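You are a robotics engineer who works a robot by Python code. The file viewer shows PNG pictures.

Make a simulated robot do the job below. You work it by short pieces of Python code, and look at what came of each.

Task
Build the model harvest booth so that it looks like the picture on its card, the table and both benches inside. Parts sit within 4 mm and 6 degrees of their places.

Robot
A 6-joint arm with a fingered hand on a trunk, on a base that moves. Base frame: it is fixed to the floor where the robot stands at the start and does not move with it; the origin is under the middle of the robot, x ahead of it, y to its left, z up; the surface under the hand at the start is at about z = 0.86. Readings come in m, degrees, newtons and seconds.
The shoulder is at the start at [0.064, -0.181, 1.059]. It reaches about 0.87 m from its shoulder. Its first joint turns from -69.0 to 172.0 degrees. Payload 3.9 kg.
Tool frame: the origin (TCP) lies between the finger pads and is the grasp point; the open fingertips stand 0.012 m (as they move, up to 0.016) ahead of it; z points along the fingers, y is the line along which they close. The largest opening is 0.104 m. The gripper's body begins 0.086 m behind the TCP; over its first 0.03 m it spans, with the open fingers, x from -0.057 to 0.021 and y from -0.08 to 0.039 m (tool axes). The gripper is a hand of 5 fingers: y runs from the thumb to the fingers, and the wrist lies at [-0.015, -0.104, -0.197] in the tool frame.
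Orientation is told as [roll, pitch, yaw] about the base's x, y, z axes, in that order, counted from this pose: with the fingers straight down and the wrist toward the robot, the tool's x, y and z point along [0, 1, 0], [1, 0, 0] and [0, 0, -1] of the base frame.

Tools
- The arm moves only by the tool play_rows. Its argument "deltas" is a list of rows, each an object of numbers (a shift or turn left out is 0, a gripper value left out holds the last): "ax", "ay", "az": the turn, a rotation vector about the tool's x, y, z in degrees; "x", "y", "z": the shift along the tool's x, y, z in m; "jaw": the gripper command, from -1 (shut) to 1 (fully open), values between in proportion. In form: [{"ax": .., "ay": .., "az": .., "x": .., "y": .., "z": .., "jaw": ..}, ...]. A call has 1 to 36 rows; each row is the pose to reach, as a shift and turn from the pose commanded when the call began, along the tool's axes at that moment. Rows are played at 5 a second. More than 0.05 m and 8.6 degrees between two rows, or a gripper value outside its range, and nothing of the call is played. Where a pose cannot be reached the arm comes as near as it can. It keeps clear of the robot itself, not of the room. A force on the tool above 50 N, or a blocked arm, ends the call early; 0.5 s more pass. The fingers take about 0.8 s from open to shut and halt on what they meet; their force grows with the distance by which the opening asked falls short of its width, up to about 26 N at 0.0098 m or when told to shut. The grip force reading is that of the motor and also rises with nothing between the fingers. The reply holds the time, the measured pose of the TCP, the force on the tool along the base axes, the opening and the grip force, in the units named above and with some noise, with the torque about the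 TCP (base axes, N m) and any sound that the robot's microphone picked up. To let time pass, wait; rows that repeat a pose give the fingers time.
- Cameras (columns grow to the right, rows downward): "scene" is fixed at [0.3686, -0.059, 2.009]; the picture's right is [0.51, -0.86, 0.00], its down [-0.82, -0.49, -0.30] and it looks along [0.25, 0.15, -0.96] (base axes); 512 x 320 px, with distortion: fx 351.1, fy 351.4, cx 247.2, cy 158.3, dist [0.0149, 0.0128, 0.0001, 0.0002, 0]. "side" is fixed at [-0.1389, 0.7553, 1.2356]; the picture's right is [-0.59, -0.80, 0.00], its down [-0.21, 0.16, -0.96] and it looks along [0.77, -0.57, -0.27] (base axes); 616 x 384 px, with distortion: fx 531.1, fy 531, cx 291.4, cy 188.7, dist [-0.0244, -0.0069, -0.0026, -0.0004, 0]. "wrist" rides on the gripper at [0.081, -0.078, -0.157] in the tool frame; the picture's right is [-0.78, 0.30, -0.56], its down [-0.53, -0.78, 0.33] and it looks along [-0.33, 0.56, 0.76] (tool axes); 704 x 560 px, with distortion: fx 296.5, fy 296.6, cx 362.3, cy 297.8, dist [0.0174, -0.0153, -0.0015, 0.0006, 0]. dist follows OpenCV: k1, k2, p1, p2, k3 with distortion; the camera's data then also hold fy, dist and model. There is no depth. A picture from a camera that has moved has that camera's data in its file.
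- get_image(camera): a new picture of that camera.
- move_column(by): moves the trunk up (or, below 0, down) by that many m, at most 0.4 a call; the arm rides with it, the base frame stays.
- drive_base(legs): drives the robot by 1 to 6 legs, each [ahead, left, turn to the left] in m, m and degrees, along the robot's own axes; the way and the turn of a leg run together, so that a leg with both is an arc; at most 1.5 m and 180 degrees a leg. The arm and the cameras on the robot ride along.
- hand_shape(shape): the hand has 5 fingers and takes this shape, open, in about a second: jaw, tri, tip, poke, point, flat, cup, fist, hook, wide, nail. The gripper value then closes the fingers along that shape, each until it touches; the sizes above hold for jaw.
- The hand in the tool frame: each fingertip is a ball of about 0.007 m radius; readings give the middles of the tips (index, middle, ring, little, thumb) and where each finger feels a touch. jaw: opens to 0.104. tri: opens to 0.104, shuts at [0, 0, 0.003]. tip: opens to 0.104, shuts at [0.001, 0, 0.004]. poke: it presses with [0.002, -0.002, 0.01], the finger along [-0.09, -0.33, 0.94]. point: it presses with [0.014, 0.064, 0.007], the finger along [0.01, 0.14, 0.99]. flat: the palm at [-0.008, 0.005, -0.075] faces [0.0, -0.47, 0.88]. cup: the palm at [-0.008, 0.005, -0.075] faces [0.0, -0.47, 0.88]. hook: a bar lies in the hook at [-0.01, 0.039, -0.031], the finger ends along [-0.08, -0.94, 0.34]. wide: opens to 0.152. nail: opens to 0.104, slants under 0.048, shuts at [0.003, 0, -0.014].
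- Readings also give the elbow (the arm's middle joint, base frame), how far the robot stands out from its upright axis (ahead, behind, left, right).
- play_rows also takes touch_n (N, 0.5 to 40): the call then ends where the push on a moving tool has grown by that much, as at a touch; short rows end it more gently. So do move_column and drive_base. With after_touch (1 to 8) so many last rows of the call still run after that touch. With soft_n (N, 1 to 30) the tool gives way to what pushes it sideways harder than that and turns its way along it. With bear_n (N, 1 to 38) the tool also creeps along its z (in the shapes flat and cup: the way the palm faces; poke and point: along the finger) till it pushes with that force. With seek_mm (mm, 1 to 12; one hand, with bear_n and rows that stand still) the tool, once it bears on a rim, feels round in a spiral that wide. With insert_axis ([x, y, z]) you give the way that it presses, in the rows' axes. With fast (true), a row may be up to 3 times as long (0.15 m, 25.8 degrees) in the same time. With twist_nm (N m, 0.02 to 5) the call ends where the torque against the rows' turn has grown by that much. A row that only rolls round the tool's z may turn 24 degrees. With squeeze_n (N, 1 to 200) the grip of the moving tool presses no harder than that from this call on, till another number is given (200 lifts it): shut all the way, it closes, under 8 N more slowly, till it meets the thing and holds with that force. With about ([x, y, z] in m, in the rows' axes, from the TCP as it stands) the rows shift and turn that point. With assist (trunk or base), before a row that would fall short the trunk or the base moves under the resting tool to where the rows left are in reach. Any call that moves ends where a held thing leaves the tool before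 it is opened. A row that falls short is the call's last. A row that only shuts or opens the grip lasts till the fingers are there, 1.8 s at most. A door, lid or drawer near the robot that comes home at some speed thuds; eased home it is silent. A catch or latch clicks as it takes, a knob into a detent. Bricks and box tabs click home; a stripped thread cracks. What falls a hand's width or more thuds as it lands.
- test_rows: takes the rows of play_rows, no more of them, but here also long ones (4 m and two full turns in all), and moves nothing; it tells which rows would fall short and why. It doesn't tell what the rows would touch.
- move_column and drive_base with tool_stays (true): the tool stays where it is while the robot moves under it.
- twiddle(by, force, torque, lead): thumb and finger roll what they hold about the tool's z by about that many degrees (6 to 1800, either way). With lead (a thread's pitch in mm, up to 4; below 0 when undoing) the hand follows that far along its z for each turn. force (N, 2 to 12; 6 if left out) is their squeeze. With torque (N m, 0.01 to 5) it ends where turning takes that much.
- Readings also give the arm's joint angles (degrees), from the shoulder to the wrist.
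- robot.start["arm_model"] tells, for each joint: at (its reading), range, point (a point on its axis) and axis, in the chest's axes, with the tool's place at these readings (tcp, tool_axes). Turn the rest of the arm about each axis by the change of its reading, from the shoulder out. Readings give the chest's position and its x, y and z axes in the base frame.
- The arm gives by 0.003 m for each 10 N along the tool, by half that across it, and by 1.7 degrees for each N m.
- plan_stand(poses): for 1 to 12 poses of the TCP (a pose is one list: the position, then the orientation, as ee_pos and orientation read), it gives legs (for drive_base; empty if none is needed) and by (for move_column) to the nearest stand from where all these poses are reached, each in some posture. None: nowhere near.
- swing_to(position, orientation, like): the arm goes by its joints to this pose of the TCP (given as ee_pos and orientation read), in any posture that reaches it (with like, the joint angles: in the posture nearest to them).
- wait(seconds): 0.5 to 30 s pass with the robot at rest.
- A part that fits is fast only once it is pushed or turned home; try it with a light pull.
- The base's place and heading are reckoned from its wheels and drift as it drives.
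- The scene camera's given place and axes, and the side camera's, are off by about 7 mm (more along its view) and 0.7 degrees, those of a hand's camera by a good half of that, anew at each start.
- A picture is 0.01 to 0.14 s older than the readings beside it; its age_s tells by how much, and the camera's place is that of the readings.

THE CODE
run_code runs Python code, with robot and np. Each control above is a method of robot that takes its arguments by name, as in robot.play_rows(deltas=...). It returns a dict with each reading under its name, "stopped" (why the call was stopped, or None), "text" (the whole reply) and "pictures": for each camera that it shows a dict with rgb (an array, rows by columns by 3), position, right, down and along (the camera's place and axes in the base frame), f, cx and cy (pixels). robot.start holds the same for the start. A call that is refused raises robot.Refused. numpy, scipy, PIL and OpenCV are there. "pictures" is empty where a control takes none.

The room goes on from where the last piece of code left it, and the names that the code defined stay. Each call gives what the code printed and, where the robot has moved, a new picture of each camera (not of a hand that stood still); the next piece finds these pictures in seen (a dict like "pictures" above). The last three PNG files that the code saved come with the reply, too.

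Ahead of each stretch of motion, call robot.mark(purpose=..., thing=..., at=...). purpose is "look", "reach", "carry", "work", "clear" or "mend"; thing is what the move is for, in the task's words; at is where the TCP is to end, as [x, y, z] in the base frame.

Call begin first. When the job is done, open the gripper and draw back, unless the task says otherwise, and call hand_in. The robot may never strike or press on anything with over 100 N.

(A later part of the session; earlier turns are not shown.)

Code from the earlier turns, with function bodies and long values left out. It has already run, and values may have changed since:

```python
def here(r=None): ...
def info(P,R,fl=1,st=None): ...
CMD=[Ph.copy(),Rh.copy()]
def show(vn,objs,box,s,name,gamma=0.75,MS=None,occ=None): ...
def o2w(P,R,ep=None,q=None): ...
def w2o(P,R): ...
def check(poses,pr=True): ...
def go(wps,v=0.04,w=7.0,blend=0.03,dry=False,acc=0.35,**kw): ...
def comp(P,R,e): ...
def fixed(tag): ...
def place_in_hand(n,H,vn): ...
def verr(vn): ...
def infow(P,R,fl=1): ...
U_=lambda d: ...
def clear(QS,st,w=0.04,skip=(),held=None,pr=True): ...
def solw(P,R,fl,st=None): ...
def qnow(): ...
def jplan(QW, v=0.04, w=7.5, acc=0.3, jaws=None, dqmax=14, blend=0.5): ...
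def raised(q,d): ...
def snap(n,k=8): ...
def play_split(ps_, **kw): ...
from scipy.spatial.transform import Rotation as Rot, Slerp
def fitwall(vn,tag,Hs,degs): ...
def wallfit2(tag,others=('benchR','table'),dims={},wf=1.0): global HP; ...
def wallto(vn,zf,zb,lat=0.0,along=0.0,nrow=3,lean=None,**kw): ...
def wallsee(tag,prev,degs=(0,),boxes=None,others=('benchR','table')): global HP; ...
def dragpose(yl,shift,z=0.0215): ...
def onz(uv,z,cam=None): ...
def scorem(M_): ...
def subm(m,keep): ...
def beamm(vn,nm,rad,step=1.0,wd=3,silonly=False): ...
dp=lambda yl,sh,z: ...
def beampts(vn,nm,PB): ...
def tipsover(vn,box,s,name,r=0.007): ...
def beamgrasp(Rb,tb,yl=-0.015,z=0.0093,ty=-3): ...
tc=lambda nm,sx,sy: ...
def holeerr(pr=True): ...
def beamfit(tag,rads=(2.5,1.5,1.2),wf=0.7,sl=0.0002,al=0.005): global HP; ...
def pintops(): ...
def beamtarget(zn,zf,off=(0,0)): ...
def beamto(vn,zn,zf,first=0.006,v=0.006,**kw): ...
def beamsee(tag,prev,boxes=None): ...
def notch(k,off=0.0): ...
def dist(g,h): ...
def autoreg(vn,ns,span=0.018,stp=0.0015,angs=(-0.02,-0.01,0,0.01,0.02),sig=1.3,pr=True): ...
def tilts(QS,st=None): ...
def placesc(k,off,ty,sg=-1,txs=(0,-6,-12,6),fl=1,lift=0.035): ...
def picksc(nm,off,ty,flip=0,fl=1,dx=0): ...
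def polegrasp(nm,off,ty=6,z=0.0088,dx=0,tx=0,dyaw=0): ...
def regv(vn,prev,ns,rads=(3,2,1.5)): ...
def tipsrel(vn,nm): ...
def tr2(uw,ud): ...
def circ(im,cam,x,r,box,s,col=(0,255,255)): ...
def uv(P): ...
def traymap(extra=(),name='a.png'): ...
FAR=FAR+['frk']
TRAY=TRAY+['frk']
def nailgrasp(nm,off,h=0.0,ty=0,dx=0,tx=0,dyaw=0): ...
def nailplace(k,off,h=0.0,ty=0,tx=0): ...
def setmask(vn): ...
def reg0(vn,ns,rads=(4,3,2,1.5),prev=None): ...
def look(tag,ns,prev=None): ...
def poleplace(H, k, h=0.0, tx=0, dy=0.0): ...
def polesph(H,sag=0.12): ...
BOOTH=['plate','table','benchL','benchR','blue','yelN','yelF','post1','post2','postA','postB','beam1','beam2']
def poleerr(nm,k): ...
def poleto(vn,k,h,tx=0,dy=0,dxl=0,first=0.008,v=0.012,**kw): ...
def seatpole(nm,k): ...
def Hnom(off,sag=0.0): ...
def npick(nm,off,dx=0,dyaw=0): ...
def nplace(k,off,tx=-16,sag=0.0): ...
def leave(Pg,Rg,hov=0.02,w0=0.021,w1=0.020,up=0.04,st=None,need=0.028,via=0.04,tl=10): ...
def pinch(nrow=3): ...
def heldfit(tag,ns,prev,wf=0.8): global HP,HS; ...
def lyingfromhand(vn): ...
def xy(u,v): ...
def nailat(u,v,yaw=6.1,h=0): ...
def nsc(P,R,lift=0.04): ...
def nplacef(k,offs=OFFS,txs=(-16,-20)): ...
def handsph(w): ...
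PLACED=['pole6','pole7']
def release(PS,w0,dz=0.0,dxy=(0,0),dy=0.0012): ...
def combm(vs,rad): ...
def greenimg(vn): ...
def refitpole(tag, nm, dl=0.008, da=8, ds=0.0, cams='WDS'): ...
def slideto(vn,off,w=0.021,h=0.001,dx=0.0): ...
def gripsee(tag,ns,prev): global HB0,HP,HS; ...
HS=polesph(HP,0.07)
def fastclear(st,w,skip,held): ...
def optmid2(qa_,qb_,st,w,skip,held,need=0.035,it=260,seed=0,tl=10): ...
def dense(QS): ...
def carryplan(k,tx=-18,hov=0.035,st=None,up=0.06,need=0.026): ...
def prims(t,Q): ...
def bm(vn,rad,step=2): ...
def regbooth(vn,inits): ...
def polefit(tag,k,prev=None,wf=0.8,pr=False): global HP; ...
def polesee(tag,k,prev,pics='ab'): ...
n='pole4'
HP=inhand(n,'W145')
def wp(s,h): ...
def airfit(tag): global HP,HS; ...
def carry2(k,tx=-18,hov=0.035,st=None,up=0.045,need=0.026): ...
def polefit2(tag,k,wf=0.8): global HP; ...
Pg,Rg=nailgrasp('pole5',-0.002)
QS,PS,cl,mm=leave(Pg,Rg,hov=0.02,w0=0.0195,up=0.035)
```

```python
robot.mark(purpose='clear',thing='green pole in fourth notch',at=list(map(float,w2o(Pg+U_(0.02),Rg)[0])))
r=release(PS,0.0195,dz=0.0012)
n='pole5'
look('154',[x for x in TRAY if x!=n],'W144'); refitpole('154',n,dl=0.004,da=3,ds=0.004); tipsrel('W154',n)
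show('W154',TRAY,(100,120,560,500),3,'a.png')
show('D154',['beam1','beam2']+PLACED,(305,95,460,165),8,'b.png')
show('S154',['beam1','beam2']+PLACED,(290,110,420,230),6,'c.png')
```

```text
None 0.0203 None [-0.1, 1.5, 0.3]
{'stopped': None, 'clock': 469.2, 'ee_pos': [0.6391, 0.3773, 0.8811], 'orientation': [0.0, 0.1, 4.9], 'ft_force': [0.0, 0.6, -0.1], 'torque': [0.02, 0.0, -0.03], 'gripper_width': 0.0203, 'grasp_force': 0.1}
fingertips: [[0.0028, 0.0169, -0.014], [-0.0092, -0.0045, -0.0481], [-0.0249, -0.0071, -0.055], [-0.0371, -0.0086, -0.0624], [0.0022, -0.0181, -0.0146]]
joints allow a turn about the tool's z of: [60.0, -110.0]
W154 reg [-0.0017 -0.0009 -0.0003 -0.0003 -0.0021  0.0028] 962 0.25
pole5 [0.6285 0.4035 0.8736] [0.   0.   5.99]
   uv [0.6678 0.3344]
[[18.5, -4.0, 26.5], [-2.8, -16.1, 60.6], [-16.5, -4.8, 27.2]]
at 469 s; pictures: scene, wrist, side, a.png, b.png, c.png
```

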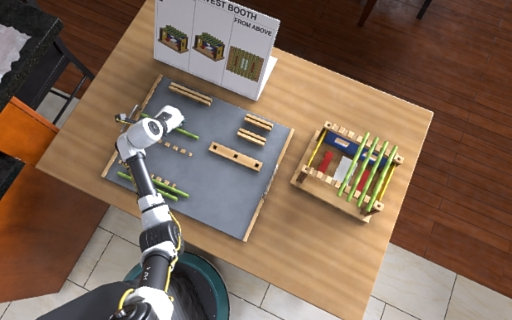

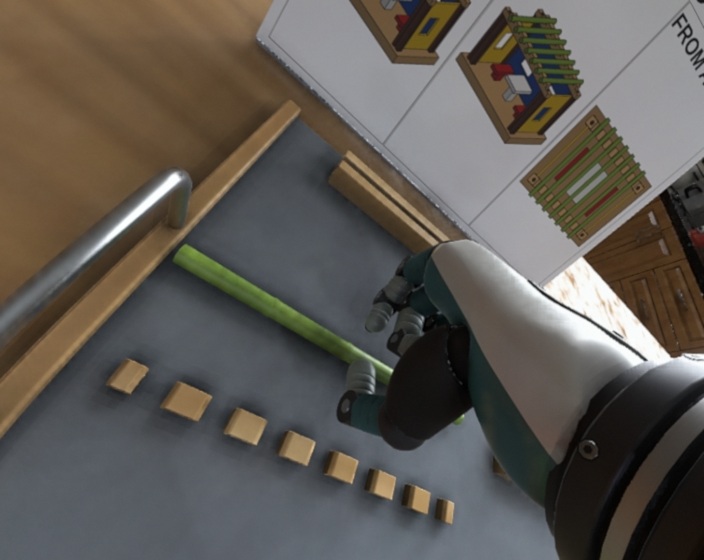

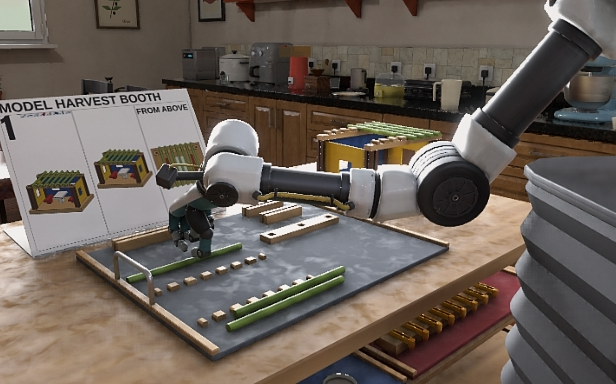

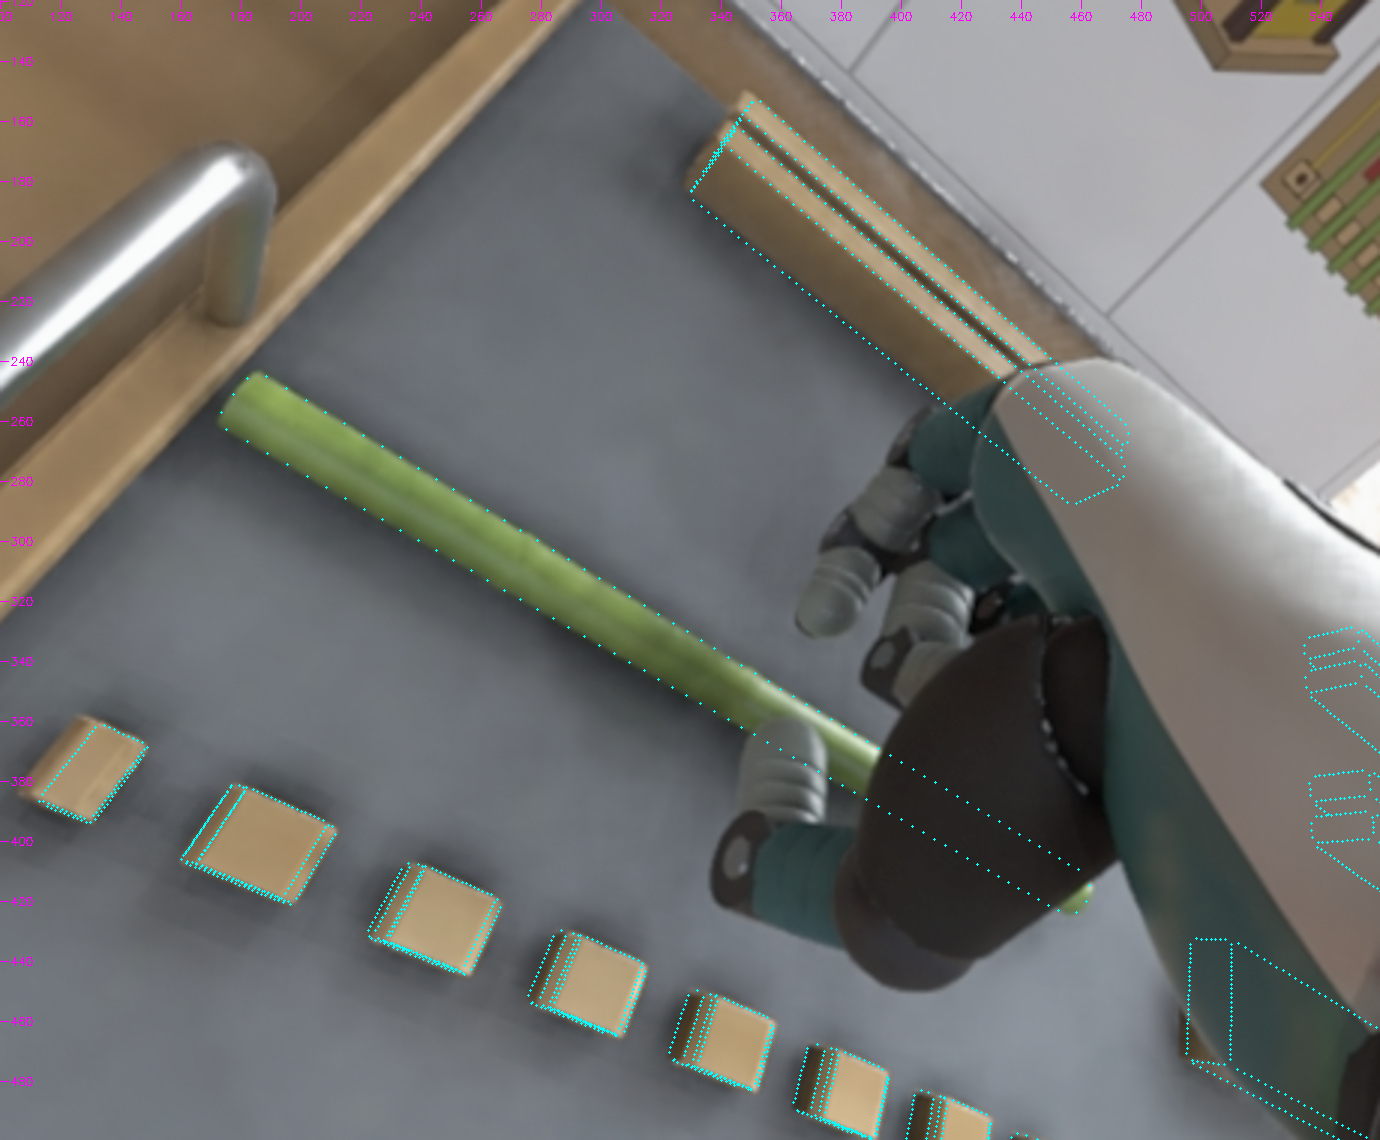

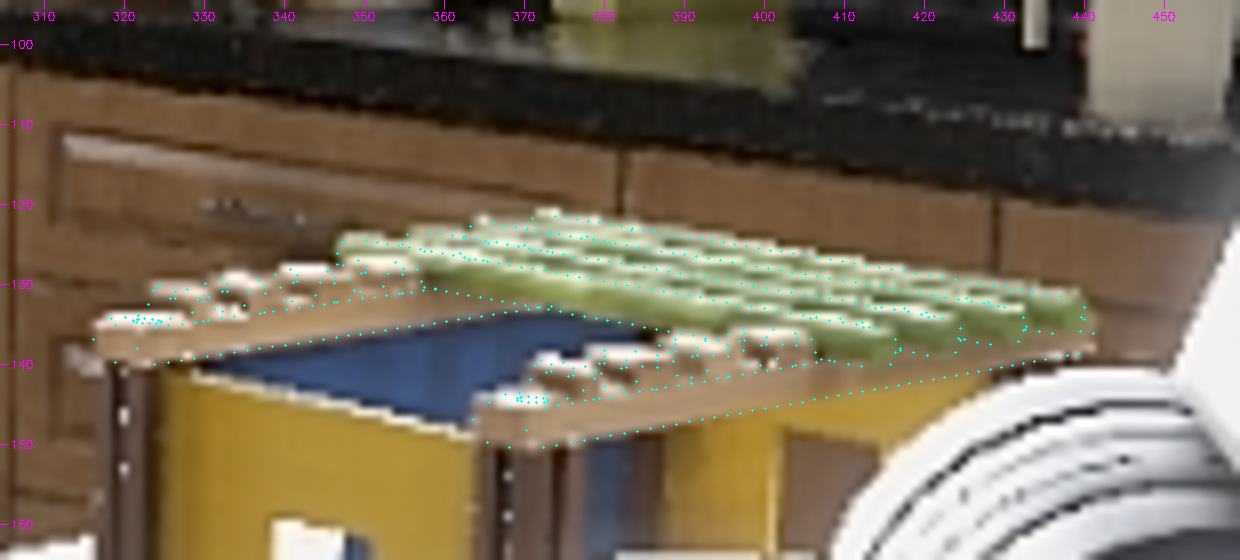

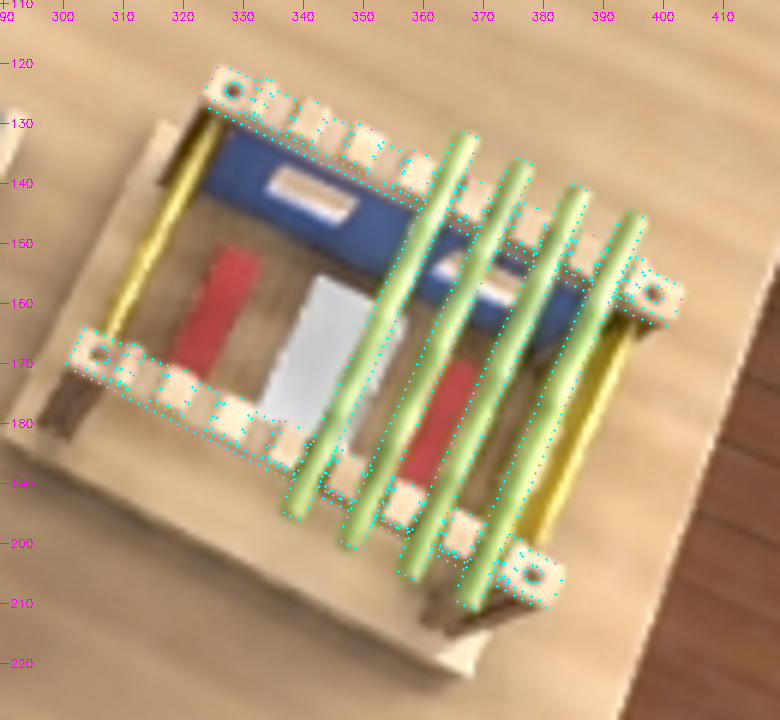

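```python
e=verr('W154'); Pc,Rc=comp(*nailgrasp(n,-0.002),e); p0,R_=o2w(*CMD); print((Pc-p0)*1000)
robot.mark(purpose='reach',thing='fifth green pole',at=list(map(float,w2o(Pc,Rc)[0])))
r=go([(Pc+U_(0.014),Rc),(Pc+U_(0.001),Rc)],v=0.005,blend=0.003,touch_n=2.5)
t=r.get('touch') or [None]*5
if all(x is None for x in t[1:4]) and abs(r['ee_pos'][2]-w2o(Pc,Rc)[0][2])<0.004:
    r=pinch()
gripsee('155',TRAY,'W154'); show('W155',TRAY,(150,200,490,450),4,'a.png')
```

```text
[ -1.7351   1.7329 -20.0148]
rows 6 margin 20 slack 0.069 elbow z 1.048 max dq 1 err 0.0000 end q [ 27.   9.   0.  65. -20. -67.  52.]
{'stopped': None, 'clock': 470.8, 'ee_pos': [0.6364, 0.3801, 0.8624], 'orientation': [0.0, 0.1, 4.9], 'ft_force': [0.4, -0.3, 0.1], 'torque': [0.04, 0.03, -0.01], 'gripper_width': 0.0206, 'grasp_force': 0.1}
fingertips: [[0.0028, 0.0169, -0.014], [-0.0092, -0.0045, -0.0481], [-0.0249, -0.0071, -0.055], [-0.0371, -0.0086, -0.0624], [0.0022, -0.0181, -0.0146]]
joints allow a turn about the tool's z of: [50.0, -100.0]
[0.6363, 0.3799, 0.861] [0.17, -0.22, 1.58] [[0.0055, 0.015, -0.0072], None, None, None, [0.0022, -0.0175, -0.0074]]
{'stopped': None, 'clock': 472.7, 'ee_pos': [0.6372, 0.378, 0.8604], 'orientation': [0.0, 0.0, 4.9], 'ft_force': [0.5, -0.1, 1.8], 'torque': [0.03, -0.04, -0.01], 'gripper_width': 0.0109, 'grasp_force': 5.0}
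mean force: [1.1, -0.05, 2.97]
fingertips: [[0.0039, 0.0101, -0.0137], [-0.0092, -0.0045, -0.0481], [-0.0246, -0.0063, -0.056], [-0.0365, -0.0082, -0.0621], [0.0021, -0.0149, -0.0149]]
touch: [[0.006, 0.0115, -0.0085], -, -, -, [0.002, -0.0079, -0.0138]]
joints allow a turn about the tool's z of: [50.0, -100.0]
W155 reg [-0.0001 -0.0009 -0.0004  0.0018 -0.0017  0.0015] 1004 0.28
pole5 [0.627  0.4034 0.8736] [0.   0.   7.01]
   uv [0.6663 0.3345]
[[12.2, -1.3, 6.7], [-2.7, -14.2, 41.0], [-12.8, -2.7, 7.8]]
[ 1.    -0.015  0.   ] [  5.   -2.1 -12.8]
at 473 s; pictures: scene, wrist, side, a.png
```

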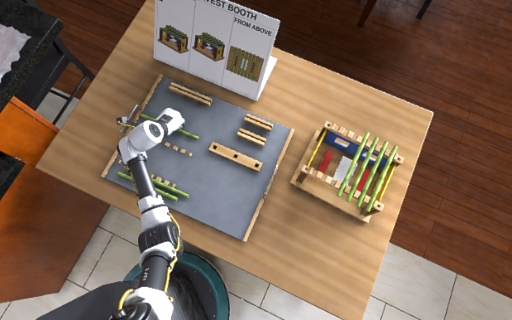

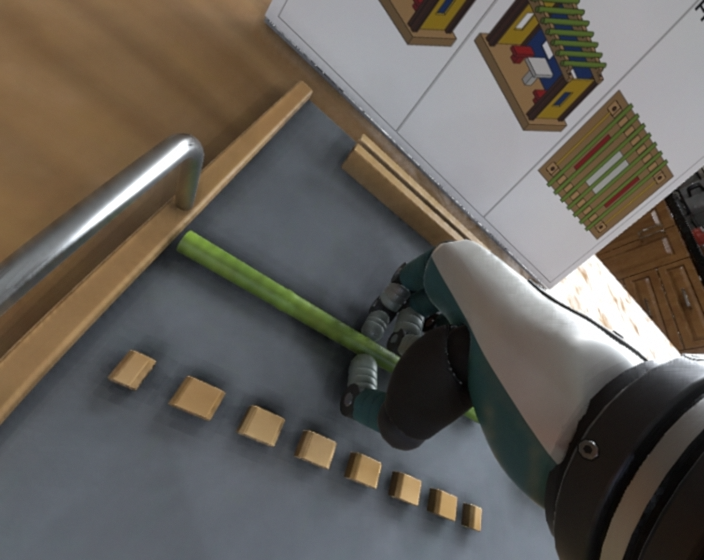

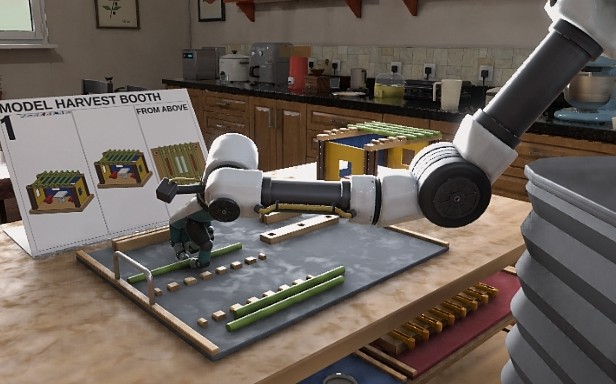

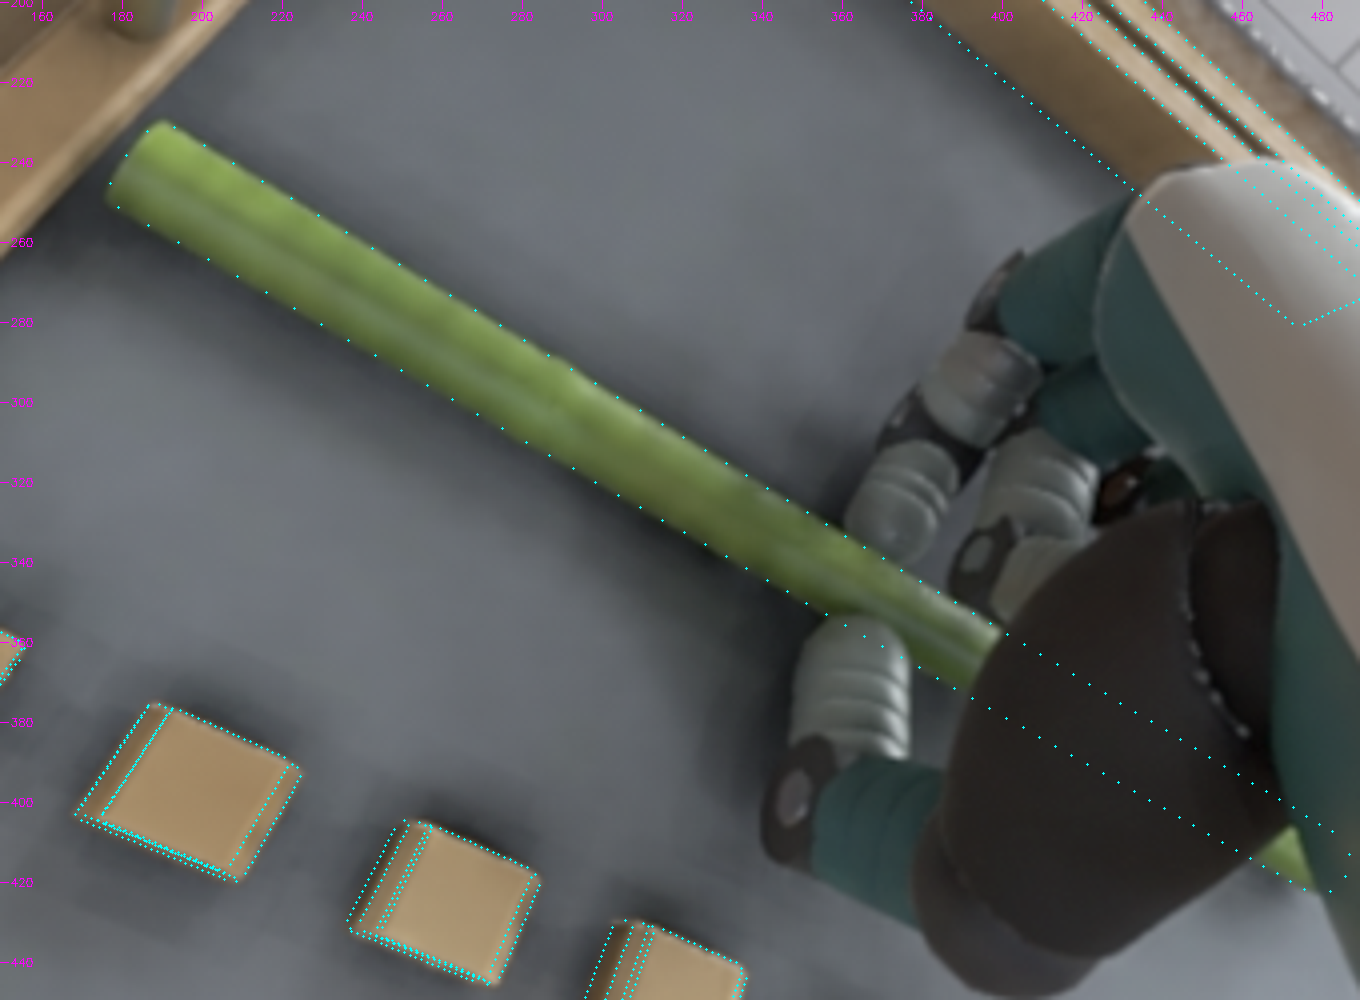

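```python
def carry3(k,tx=-18,hov=0.035,st=None,d1=(0,0,0.06),need=0.026,d0=(0,0)):
    Ph,Rh=poleplace(HP,k,hov,tx); qh=solw(Ph,Rh,1,st); q0=qnow(); q1=raised(q0,np.array(d1)); s=np.array([d0[0],d0[1],0])
    print(info(*w2o(Ph,Rh),1,st),'|',info(*w2o(*poleplace(HP,k,0,tx)),1,st))
    mid=optmid2(q1,qh,here(),0.008,(n,),HS,need=need)
    QS,PS=jplan([raised(q0,U_(0.016)+s),q1]+mid[1:],v=0.04,w=7.0,acc=0.3); cl=clear(dense(QS[2:]),here(),0.008,skip=(n,),held=HS)
    p0,R_=o2w(*CMD); PS=[(*w2o(p0+U_(d)+s*f,R_),None) for d,f in ((0.008,0.2),(0.016,1))]+PS; mm=check(PS); print(tilts(QS))
    print([min((v[0],v[1]) for k_,v in clear([q],here(),0.008,skip=(n,'tray','tabletop'),held=HS,pr=False).items()) for q in QS])
    return QS,PS,cl,mm
QS,PS,cl,mm=carry3(4,-20,d1=(0,-0.025,0.06),d0=(0,-0.003))
```

```text
q [  21.   61.    0.   43.   -0. -100.  103.] m 14 slack 0.025 elbow [ 0.44 -0.05  1.18] | q [ 24.  57.   0.  36.  -5. -94. 104.] m 20 slack 0.015 elbow [ 0.44 -0.03  1.17]
  mid [ 0.62   0.026 12.947  5.112 19.998]
  clear {'thumb': (0.037, 'pole4', 32), 'fing': (0.03, 'pole4', 32), 'held': (0.021, 'beam1', 31)}
rows 21 margin 13 slack 0.025 elbow z 1.044 max dq 5 err 0.0000 end q [  21.   61.    0.   43.   -0. -100.  103.]
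[ 0.  0.  0.  1.  2.  4.  5.  7.  9. 10. 12. 14. 16. 17. 18. 19. 20. 20. 20.]
[(0.006, 'handleL'), (0.016, 'handleL'), (0.039, 'frk'), (0.039, 'frk'), (0.044, 'frk'), (0.042, 'rackB'), (0.042, 'rackB'), (0.062, 'rackB'), (0.074, 'rackYF'), (0.074, 'handleR'), (0.076, 'beam2'), (0.051, 'beam2'), (0.031, 'beam2'), (0.026, 'beam2'), (0.026, 'beam2'), (0.025, 'beam1'), (0.024, 'beam1'), (0.022, 'beam1'), (0.022, 'beam1')]
at 473 s; pictures: none, as the robot has not moved
```

```python
robot.mark(purpose='carry',thing='green pole to the fifth notch',at=list(map(float,w2o(*poleplace(HP,4,0,-20))[0])))
r=play_split(PS)
def polesee2(tag,k,prev):
    snap('W'+tag); fixed(tag); setmask('W'+tag); polefit(tag,k,prev); out=polefit2(tag,k)
    show('W'+tag,BOOTH+PLACED+[n],(110,170,450,470),4,'a.png'); show('D'+tag,[n,'beam1','beam2']+PLACED,(305,95,460,165),8,'b.png'); show('S'+tag,[n,'beam1','beam2']+PLACED,(290,110,420,230),6,'c.png'); return out
out=polesee2('156',4,'W151')
```

```text
{'stopped': None, 'clock': 478.1, 'ee_pos': [0.7621, -0.1924, 1.0405], 'orientation': [0.2, -20.0, -90.1], 'ft_force': [0.2, 0.3, 0.1], 'torque': [-0.02, 0.02, -0.02], 'gripper_width': 0.0074, 'grasp_force': 4.3}
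fingertips: [[0.0037, 0.0091, -0.0146], [-0.0078, -0.003, -0.057], [-0.0255, -0.0048, -0.0642], [-0.0377, -0.0055, -0.0693], [0.0031, -0.0123, -0.015]]
touch: [[0.0029, 0.0035, -0.0131], -, -, -, [0.0032, -0.0071, -0.0141]]
joints allow a turn about the tool's z of: [10.0, -10.0]
W156 700 reg [ 0.0018 -0.0036 -0.0007 -0.      0.0032  0.0028] [('W156', 53, 0.52), ('D156', 116, 0.3)] axis in hand [ 0.999 -0.032  0.02 ] [  5.   -1.9 -13.3]
pole-seat back [ 3.6 -1.5 31.8] mid [ 3.7 -2.4 34.1] front [ 3.7 -3.4 36.4]
51 [('W156', 53, 0.44), ('D156', 117, 0.29), ('S156', 87, 0.42)]
pole-seat back [ 3.6 -1.4 31.9] mid [ 3.7 -2.5 34.2] front [ 3.7 -3.6 36.4]
51 [('W156', 53, 0.45), ('D156', 117, 0.29), ('S156', 87, 0.42)]
pole-seat back [ 3.6 -1.4 31.9] mid [ 3.7 -2.5 34.2] front [ 3.7 -3.6 36.4]
51 [('W156', 52, 0.43), ('D156', 117, 0.29), ('S156', 87, 0.42)]
pole-seat back [ 3.6 -1.4 31.9] mid [ 3.7 -2.5 34.2] front [ 3.7 -3.6 36.4]
51 [('W156', 51, 0.42), ('D156', 117, 0.29), ('S156', 87, 0.42)]
pole-seat back [ 3.6 -1.4 31.9] mid [ 3.7 -2.5 34.2] front [ 3.7 -3.7 36.4]
[ 0.999 -0.034  0.019] [  5.   -1.8 -13.3]
at 478 s; pictures: scene, wrist, side, a.png, b.png, c.png
```

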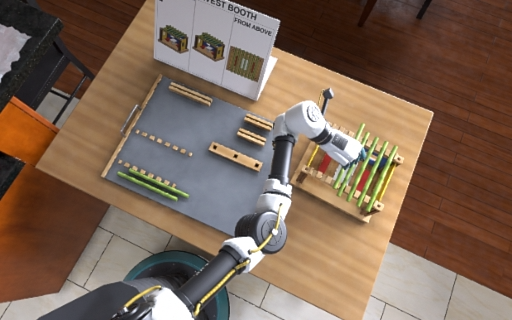

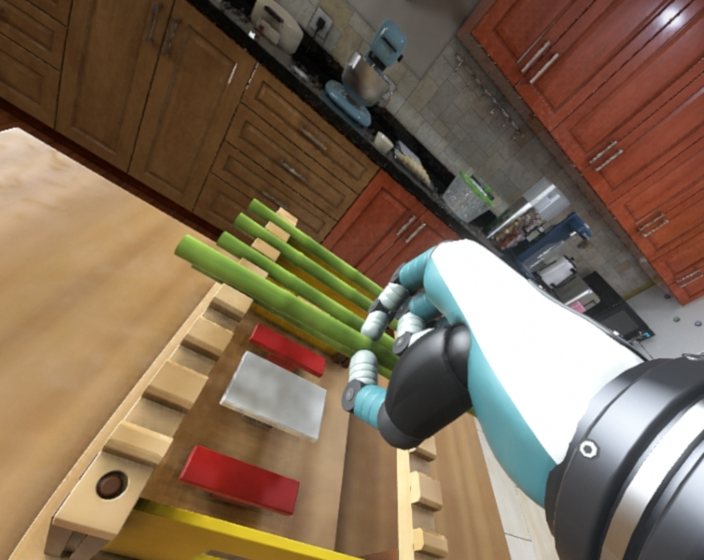

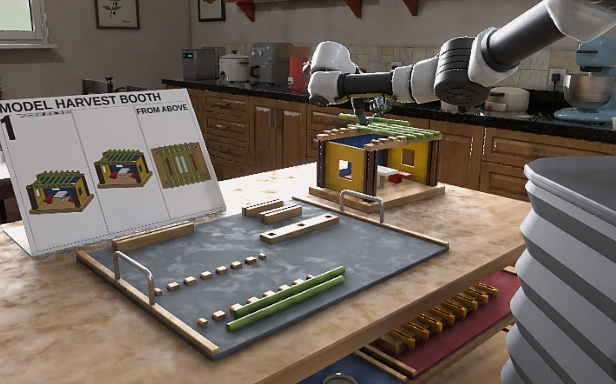

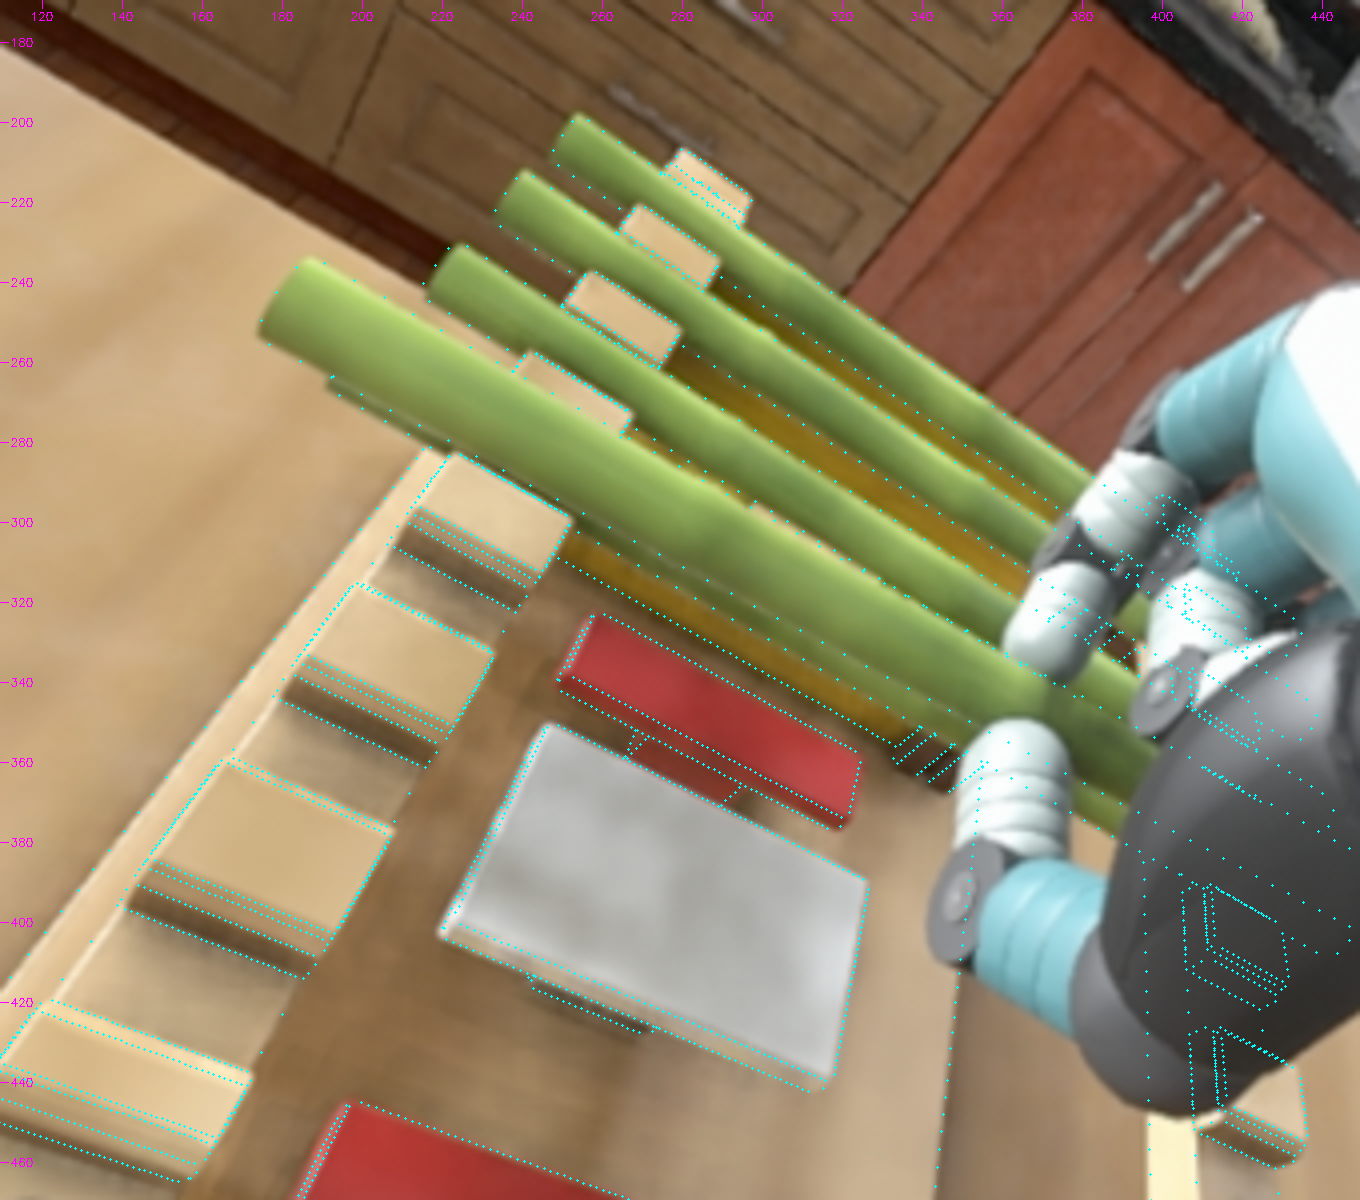

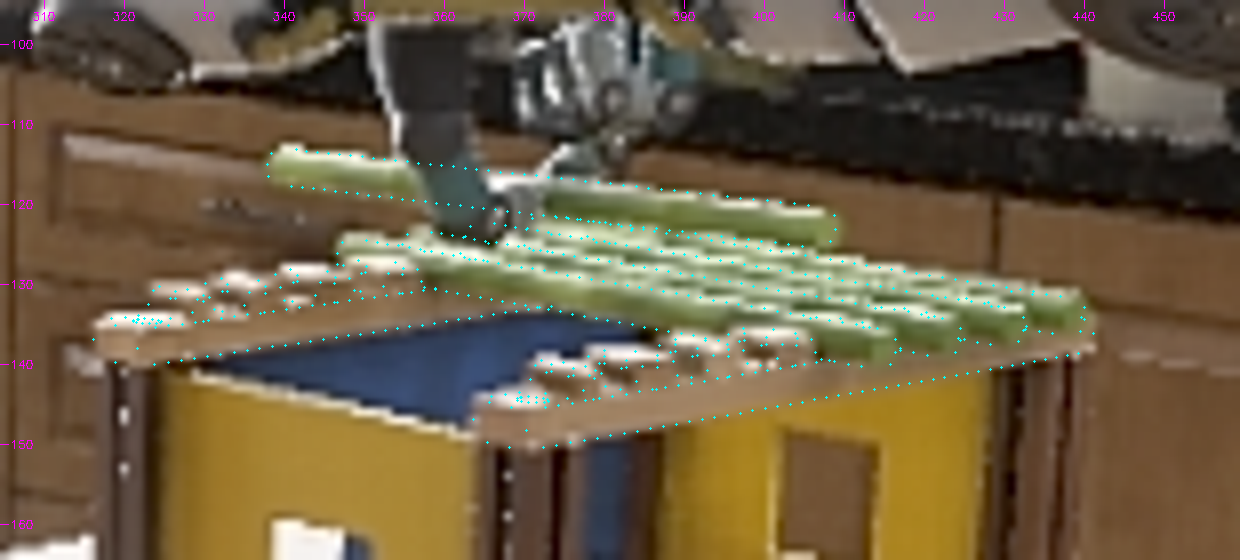

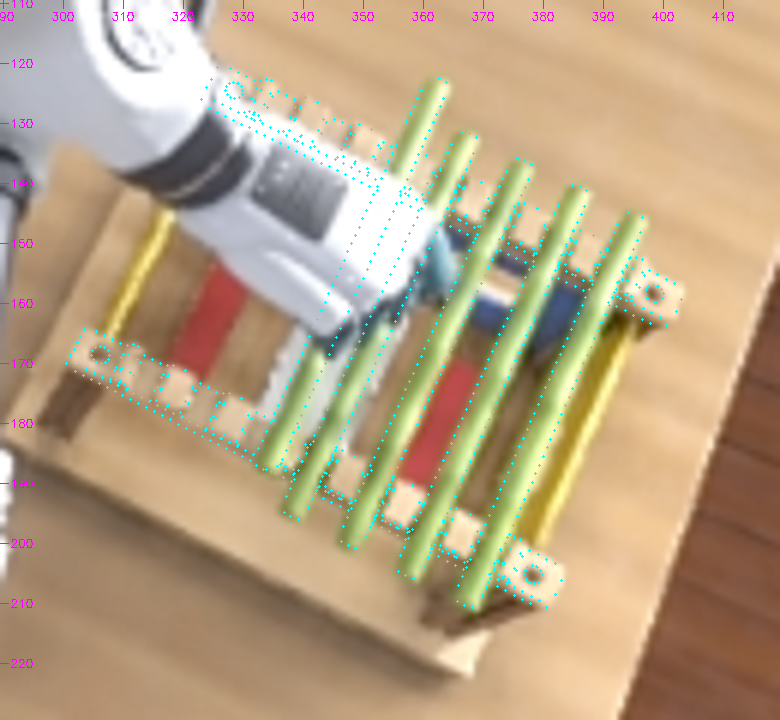

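```python
Pt,Rt=poleplace(HP,4,0.0,-21); print(infow(*comp(Pt,Rt,verr('W156')))); clear([solw(Pt,Rt,1)],here(),0.0195,skip=(n,))
r=poleto('W156',4,0.011,-21,dxl=0.0018)
out=polesee2('157',4,'W156')
```

```text
q [ 20.  57.   0.  41.  -3. -98. 108.] m 17 slack 0.023 elbow [ 0.43 -0.05  1.17]
  clear {'thumb': (0.032, 'pole4', 0), 'fing': (0.0, 'pole4', 0), 'mid': (0.014, 'pole4', 0), 'ring': (0.016, 'pole4', 0)}
move [ -1.69   2.33 -23.19] [-0.97 -1.65 -0.8 ]
rows 4 margin 14 slack 0.024 elbow z 1.170 max dq 4 err 0.0000 end q [ 20.  58.   0.  42.  -2. -99. 107.]
{'stopped': None, 'clock': 479.2, 'ee_pos': [0.7603, -0.1897, 1.0172], 'orientation': [2.0, -20.7, -91.4], 'ft_force': [-0.9, 0.3, 1.5], 'torque': [-0.01, -0.02, -0.02], 'gripper_width': 0.0074, 'grasp_force': 5.4}
fingertips: [[0.0037, 0.0091, -0.0146], [-0.0078, -0.003, -0.057], [-0.0255, -0.0048, -0.0642], [-0.0377, -0.0055, -0.0693], [0.0031, -0.0123, -0.015]]
touch: [[0.0023, 0.0042, -0.013], -, -, -, [0.0037, -0.0076, -0.0137]]
joints allow a turn about the tool's z of: [10.0, -20.0]
W157 689 reg [ 0.0012 -0.0044 -0.0016 -0.001   0.0026  0.0029] [('W157', 55, 0.26), ('D157', 100, 0.41)] axis in hand [ 0.999 -0.046 -0.008] [  4.7  -1.9 -13.2]
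pole-seat back [ 0.9  2.2 12.2] mid [ 0.9  0.3 10.4] front [ 1.  -1.5  8.7]
53 [('W157', 54, 0.27), ('D157', 111, 0.45), ('S157', 81, 0.62)]
pole-seat back [ 0.8  2.2 12.1] mid [ 0.8  0.3 10.4] front [ 0.9 -1.6  8.6]
53 [('W157', 54, 0.27), ('D157', 111, 0.45), ('S157', 81, 0.62)]
pole-seat back [ 0.8  2.2 12.1] mid [ 0.8  0.3 10.4] front [ 0.9 -1.6  8.6]
53 [('W157', 54, 0.27), ('D157', 111, 0.45), ('S157', 81, 0.62)]
pole-seat back [ 0.8  2.2 12.2] mid [ 0.8  0.3 10.4] front [ 0.9 -1.6  8.6]
53 [('W157', 54, 0.27), ('D157', 111, 0.45), ('S157', 80, 0.61)]
pole-seat back [ 0.8  2.2 12.2] mid [ 0.8  0.3 10.4] front [ 0.9 -1.6  8.6]
[ 0.999 -0.046 -0.009] [  4.6  -1.9 -13.1]
at 479 s; pictures: scene, wrist, side, a.png, b.png, c.png
```

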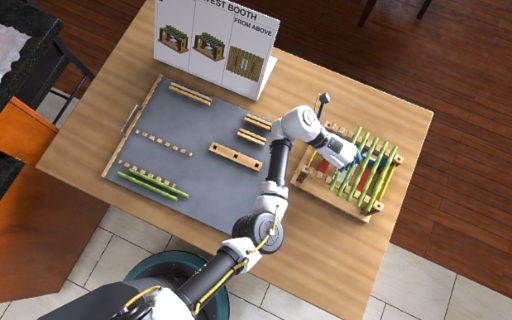

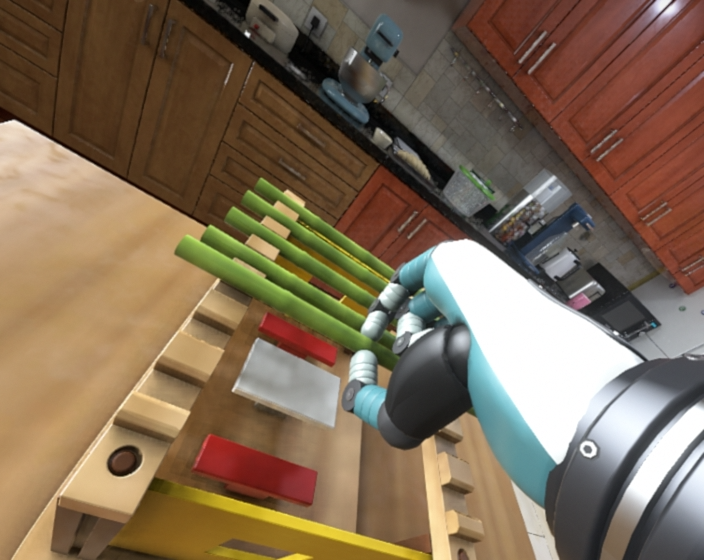

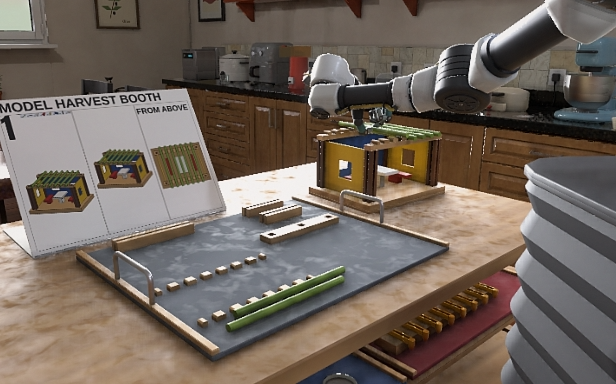

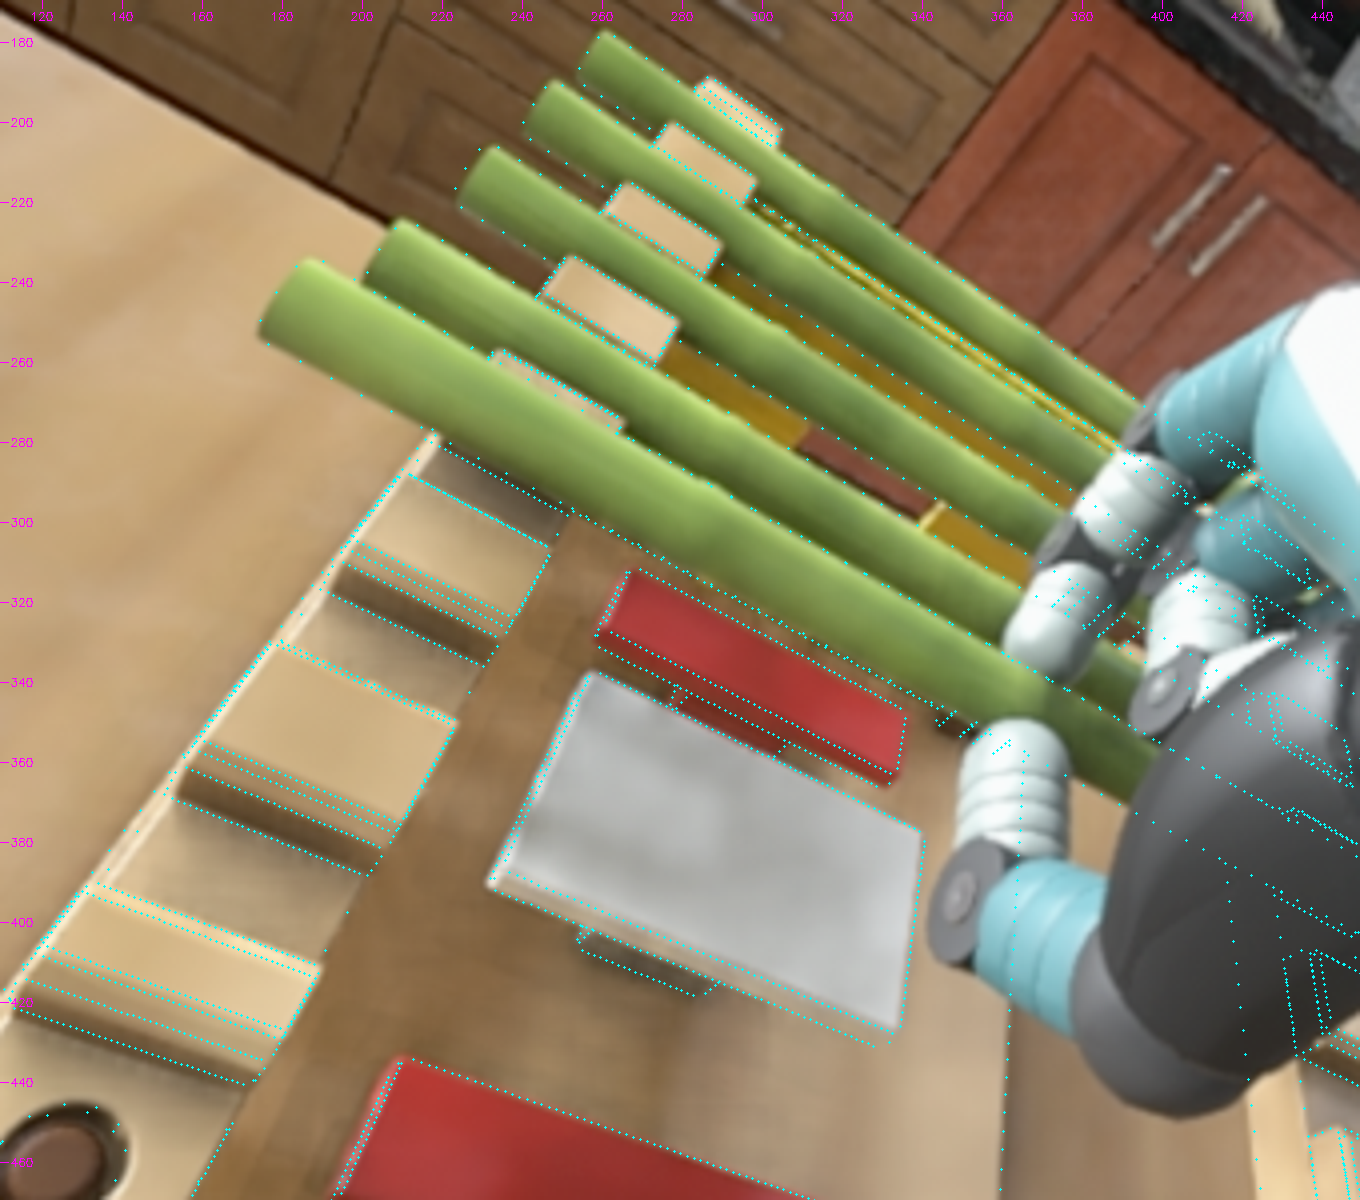

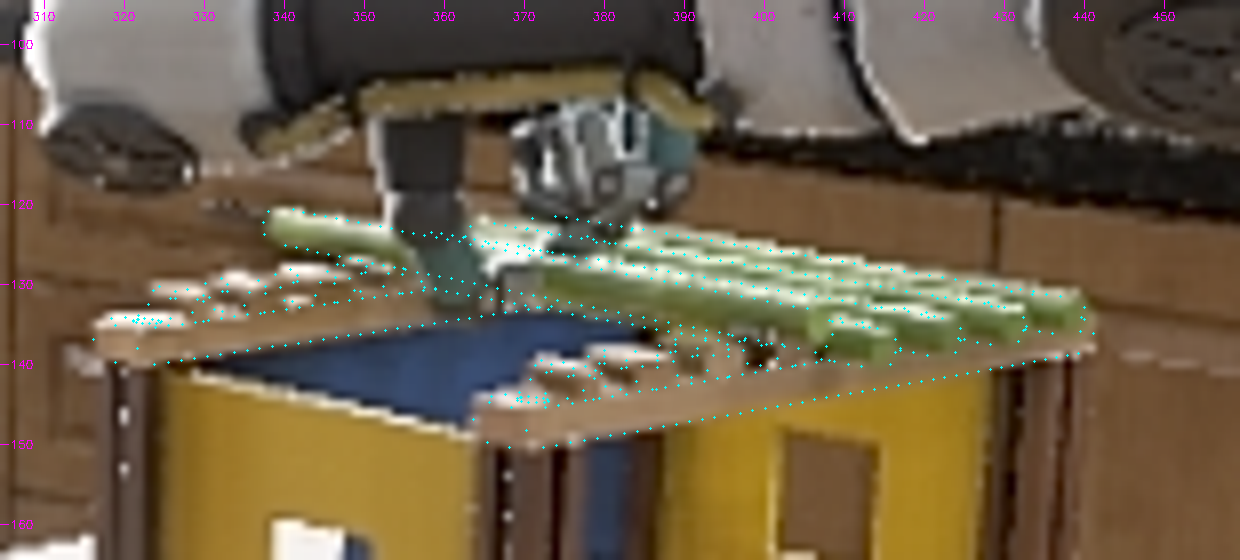

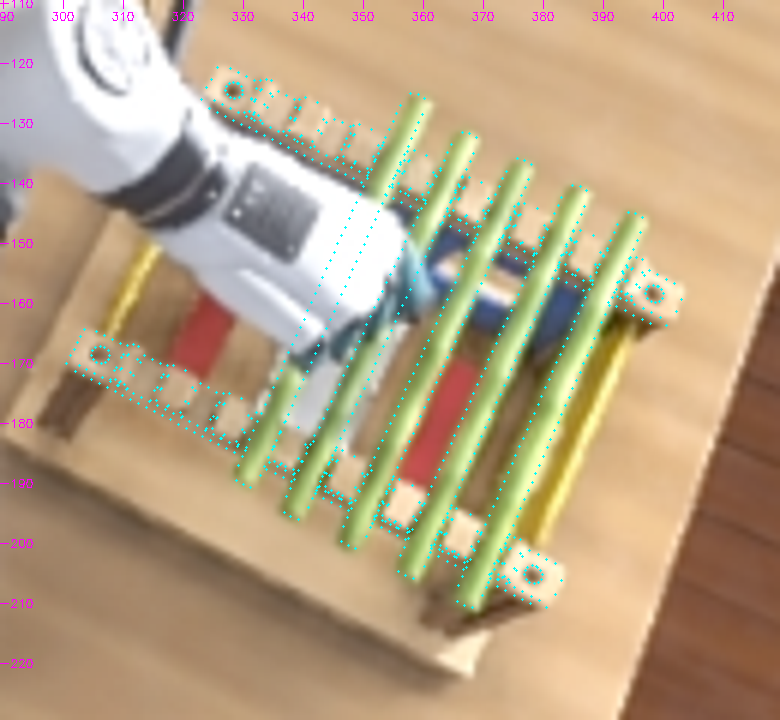

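```python
def setaxis(H,a):
    a=np.array(a,float); a/=np.linalg.norm(a); b=H[0][:,1]; ax=np.cross(b,a); return (Rot.from_rotvec(ax).as_matrix()@H[0],H[1])
HP=setaxis(HP,[0.999,-0.039,0.004]); place_in_hand(n,HP,'W157'); poleerr(n,4)
Pt,Rt=poleplace(HP,4,0.0015,-23); print(infow(*comp(Pt,Rt,verr('W157')))); clear([solw(Pt,Rt,1)],here(),0.0195,skip=(n,))
r=poleto('W157',4,0.0015,-23,first=0.007,v=0.004,touch_n=2)
out=polesee2('158',4,'W157')
```

```text
pole-seat back [ 0.8  1.3 11.4] mid [ 0.8  0.3 10.4] front [ 0.8 -0.7  9.4]
q [ 25.  56.   0.  36.  -9. -97. 107.] m 18 slack 0.015 elbow [ 0.44 -0.03  1.17]
  clear {'thumb': (0.032, 'pole4', 0), 'fing': (0.002, 'pole4', 0), 'mid': (0.017, 'pole4', 0), 'ring': (0.019, 'pole4', 0)}
move [-1.02 -0.72 -8.55] [-2.23  0.64 -0.75]
rows 5 margin 16 slack 0.015 elbow z 1.166 max dq 5 err 0.0000 end q [ 25.  56.   0.  36.  -9. -97. 107.]
{'stopped': None, 'clock': 480.6, 'ee_pos': [0.7593, -0.1901, 1.0081], 'orientation': [1.0, -23.2, -92.0], 'ft_force': [0.3, 0.0, 0.0], 'torque': [0.02, 0.03, -0.02], 'gripper_width': 0.0074, 'grasp_force': 4.7}
fingertips: [[0.0037, 0.0091, -0.0146], [-0.0078, -0.003, -0.057], [-0.0255, -0.0048, -0.0642], [-0.0377, -0.0055, -0.0693], [0.0031, -0.0123, -0.015]]
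touch: [[0.0027, 0.0036, -0.0123], -, -, -, [0.0025, -0.0071, -0.014]]
joints allow a turn about the tool's z of: [0.0, -20.0]
W158 566 reg [ 0.002  -0.0023 -0.0016  0.0026  0.0072 -0.0024] [('W158', 57, 0.31), ('D158', 91, 0.4)] axis in hand [ 0.999 -0.052 -0.017] [  4.5  -2.1 -13.1]
pole-seat back [0.6 1.1 3.3] mid [ 0.6 -0.   2.7] front [ 0.6 -1.1  2.1]
52 [('W158', 57, 0.28), ('D158', 100, 0.63), ('S158', 88, 0.67)]
pole-seat back [0.6 1.2 3.4] mid [0.6 0.  2.6] front [ 0.6 -1.1  1.7]
54 [('W158', 56, 0.29), ('D158', 100, 0.54), ('S158', 89, 0.66)]
pole-seat back [0.6 0.9 3.1] mid [0.6 0.  2.6] front [ 0.6 -0.8  2.1]
54 [('W158', 56, 0.29), ('D158', 100, 0.54), ('S158', 89, 0.65)]
pole-seat back [0.6 0.9 3.1] mid [0.6 0.  2.6] front [ 0.6 -0.8  2.1]
54 [('W158', 56, 0.29), ('D158', 100, 0.53), ('S158', 89, 0.64)]
pole-seat back [0.6 0.8 3.1] mid [0.6 0.  2.6] front [ 0.6 -0.8  2.1]
[ 0.999 -0.049 -0.015] [  4.6  -2.1 -13. ]
at 481 s; pictures: scene, wrist, side, a.png, b.png, c.png
```

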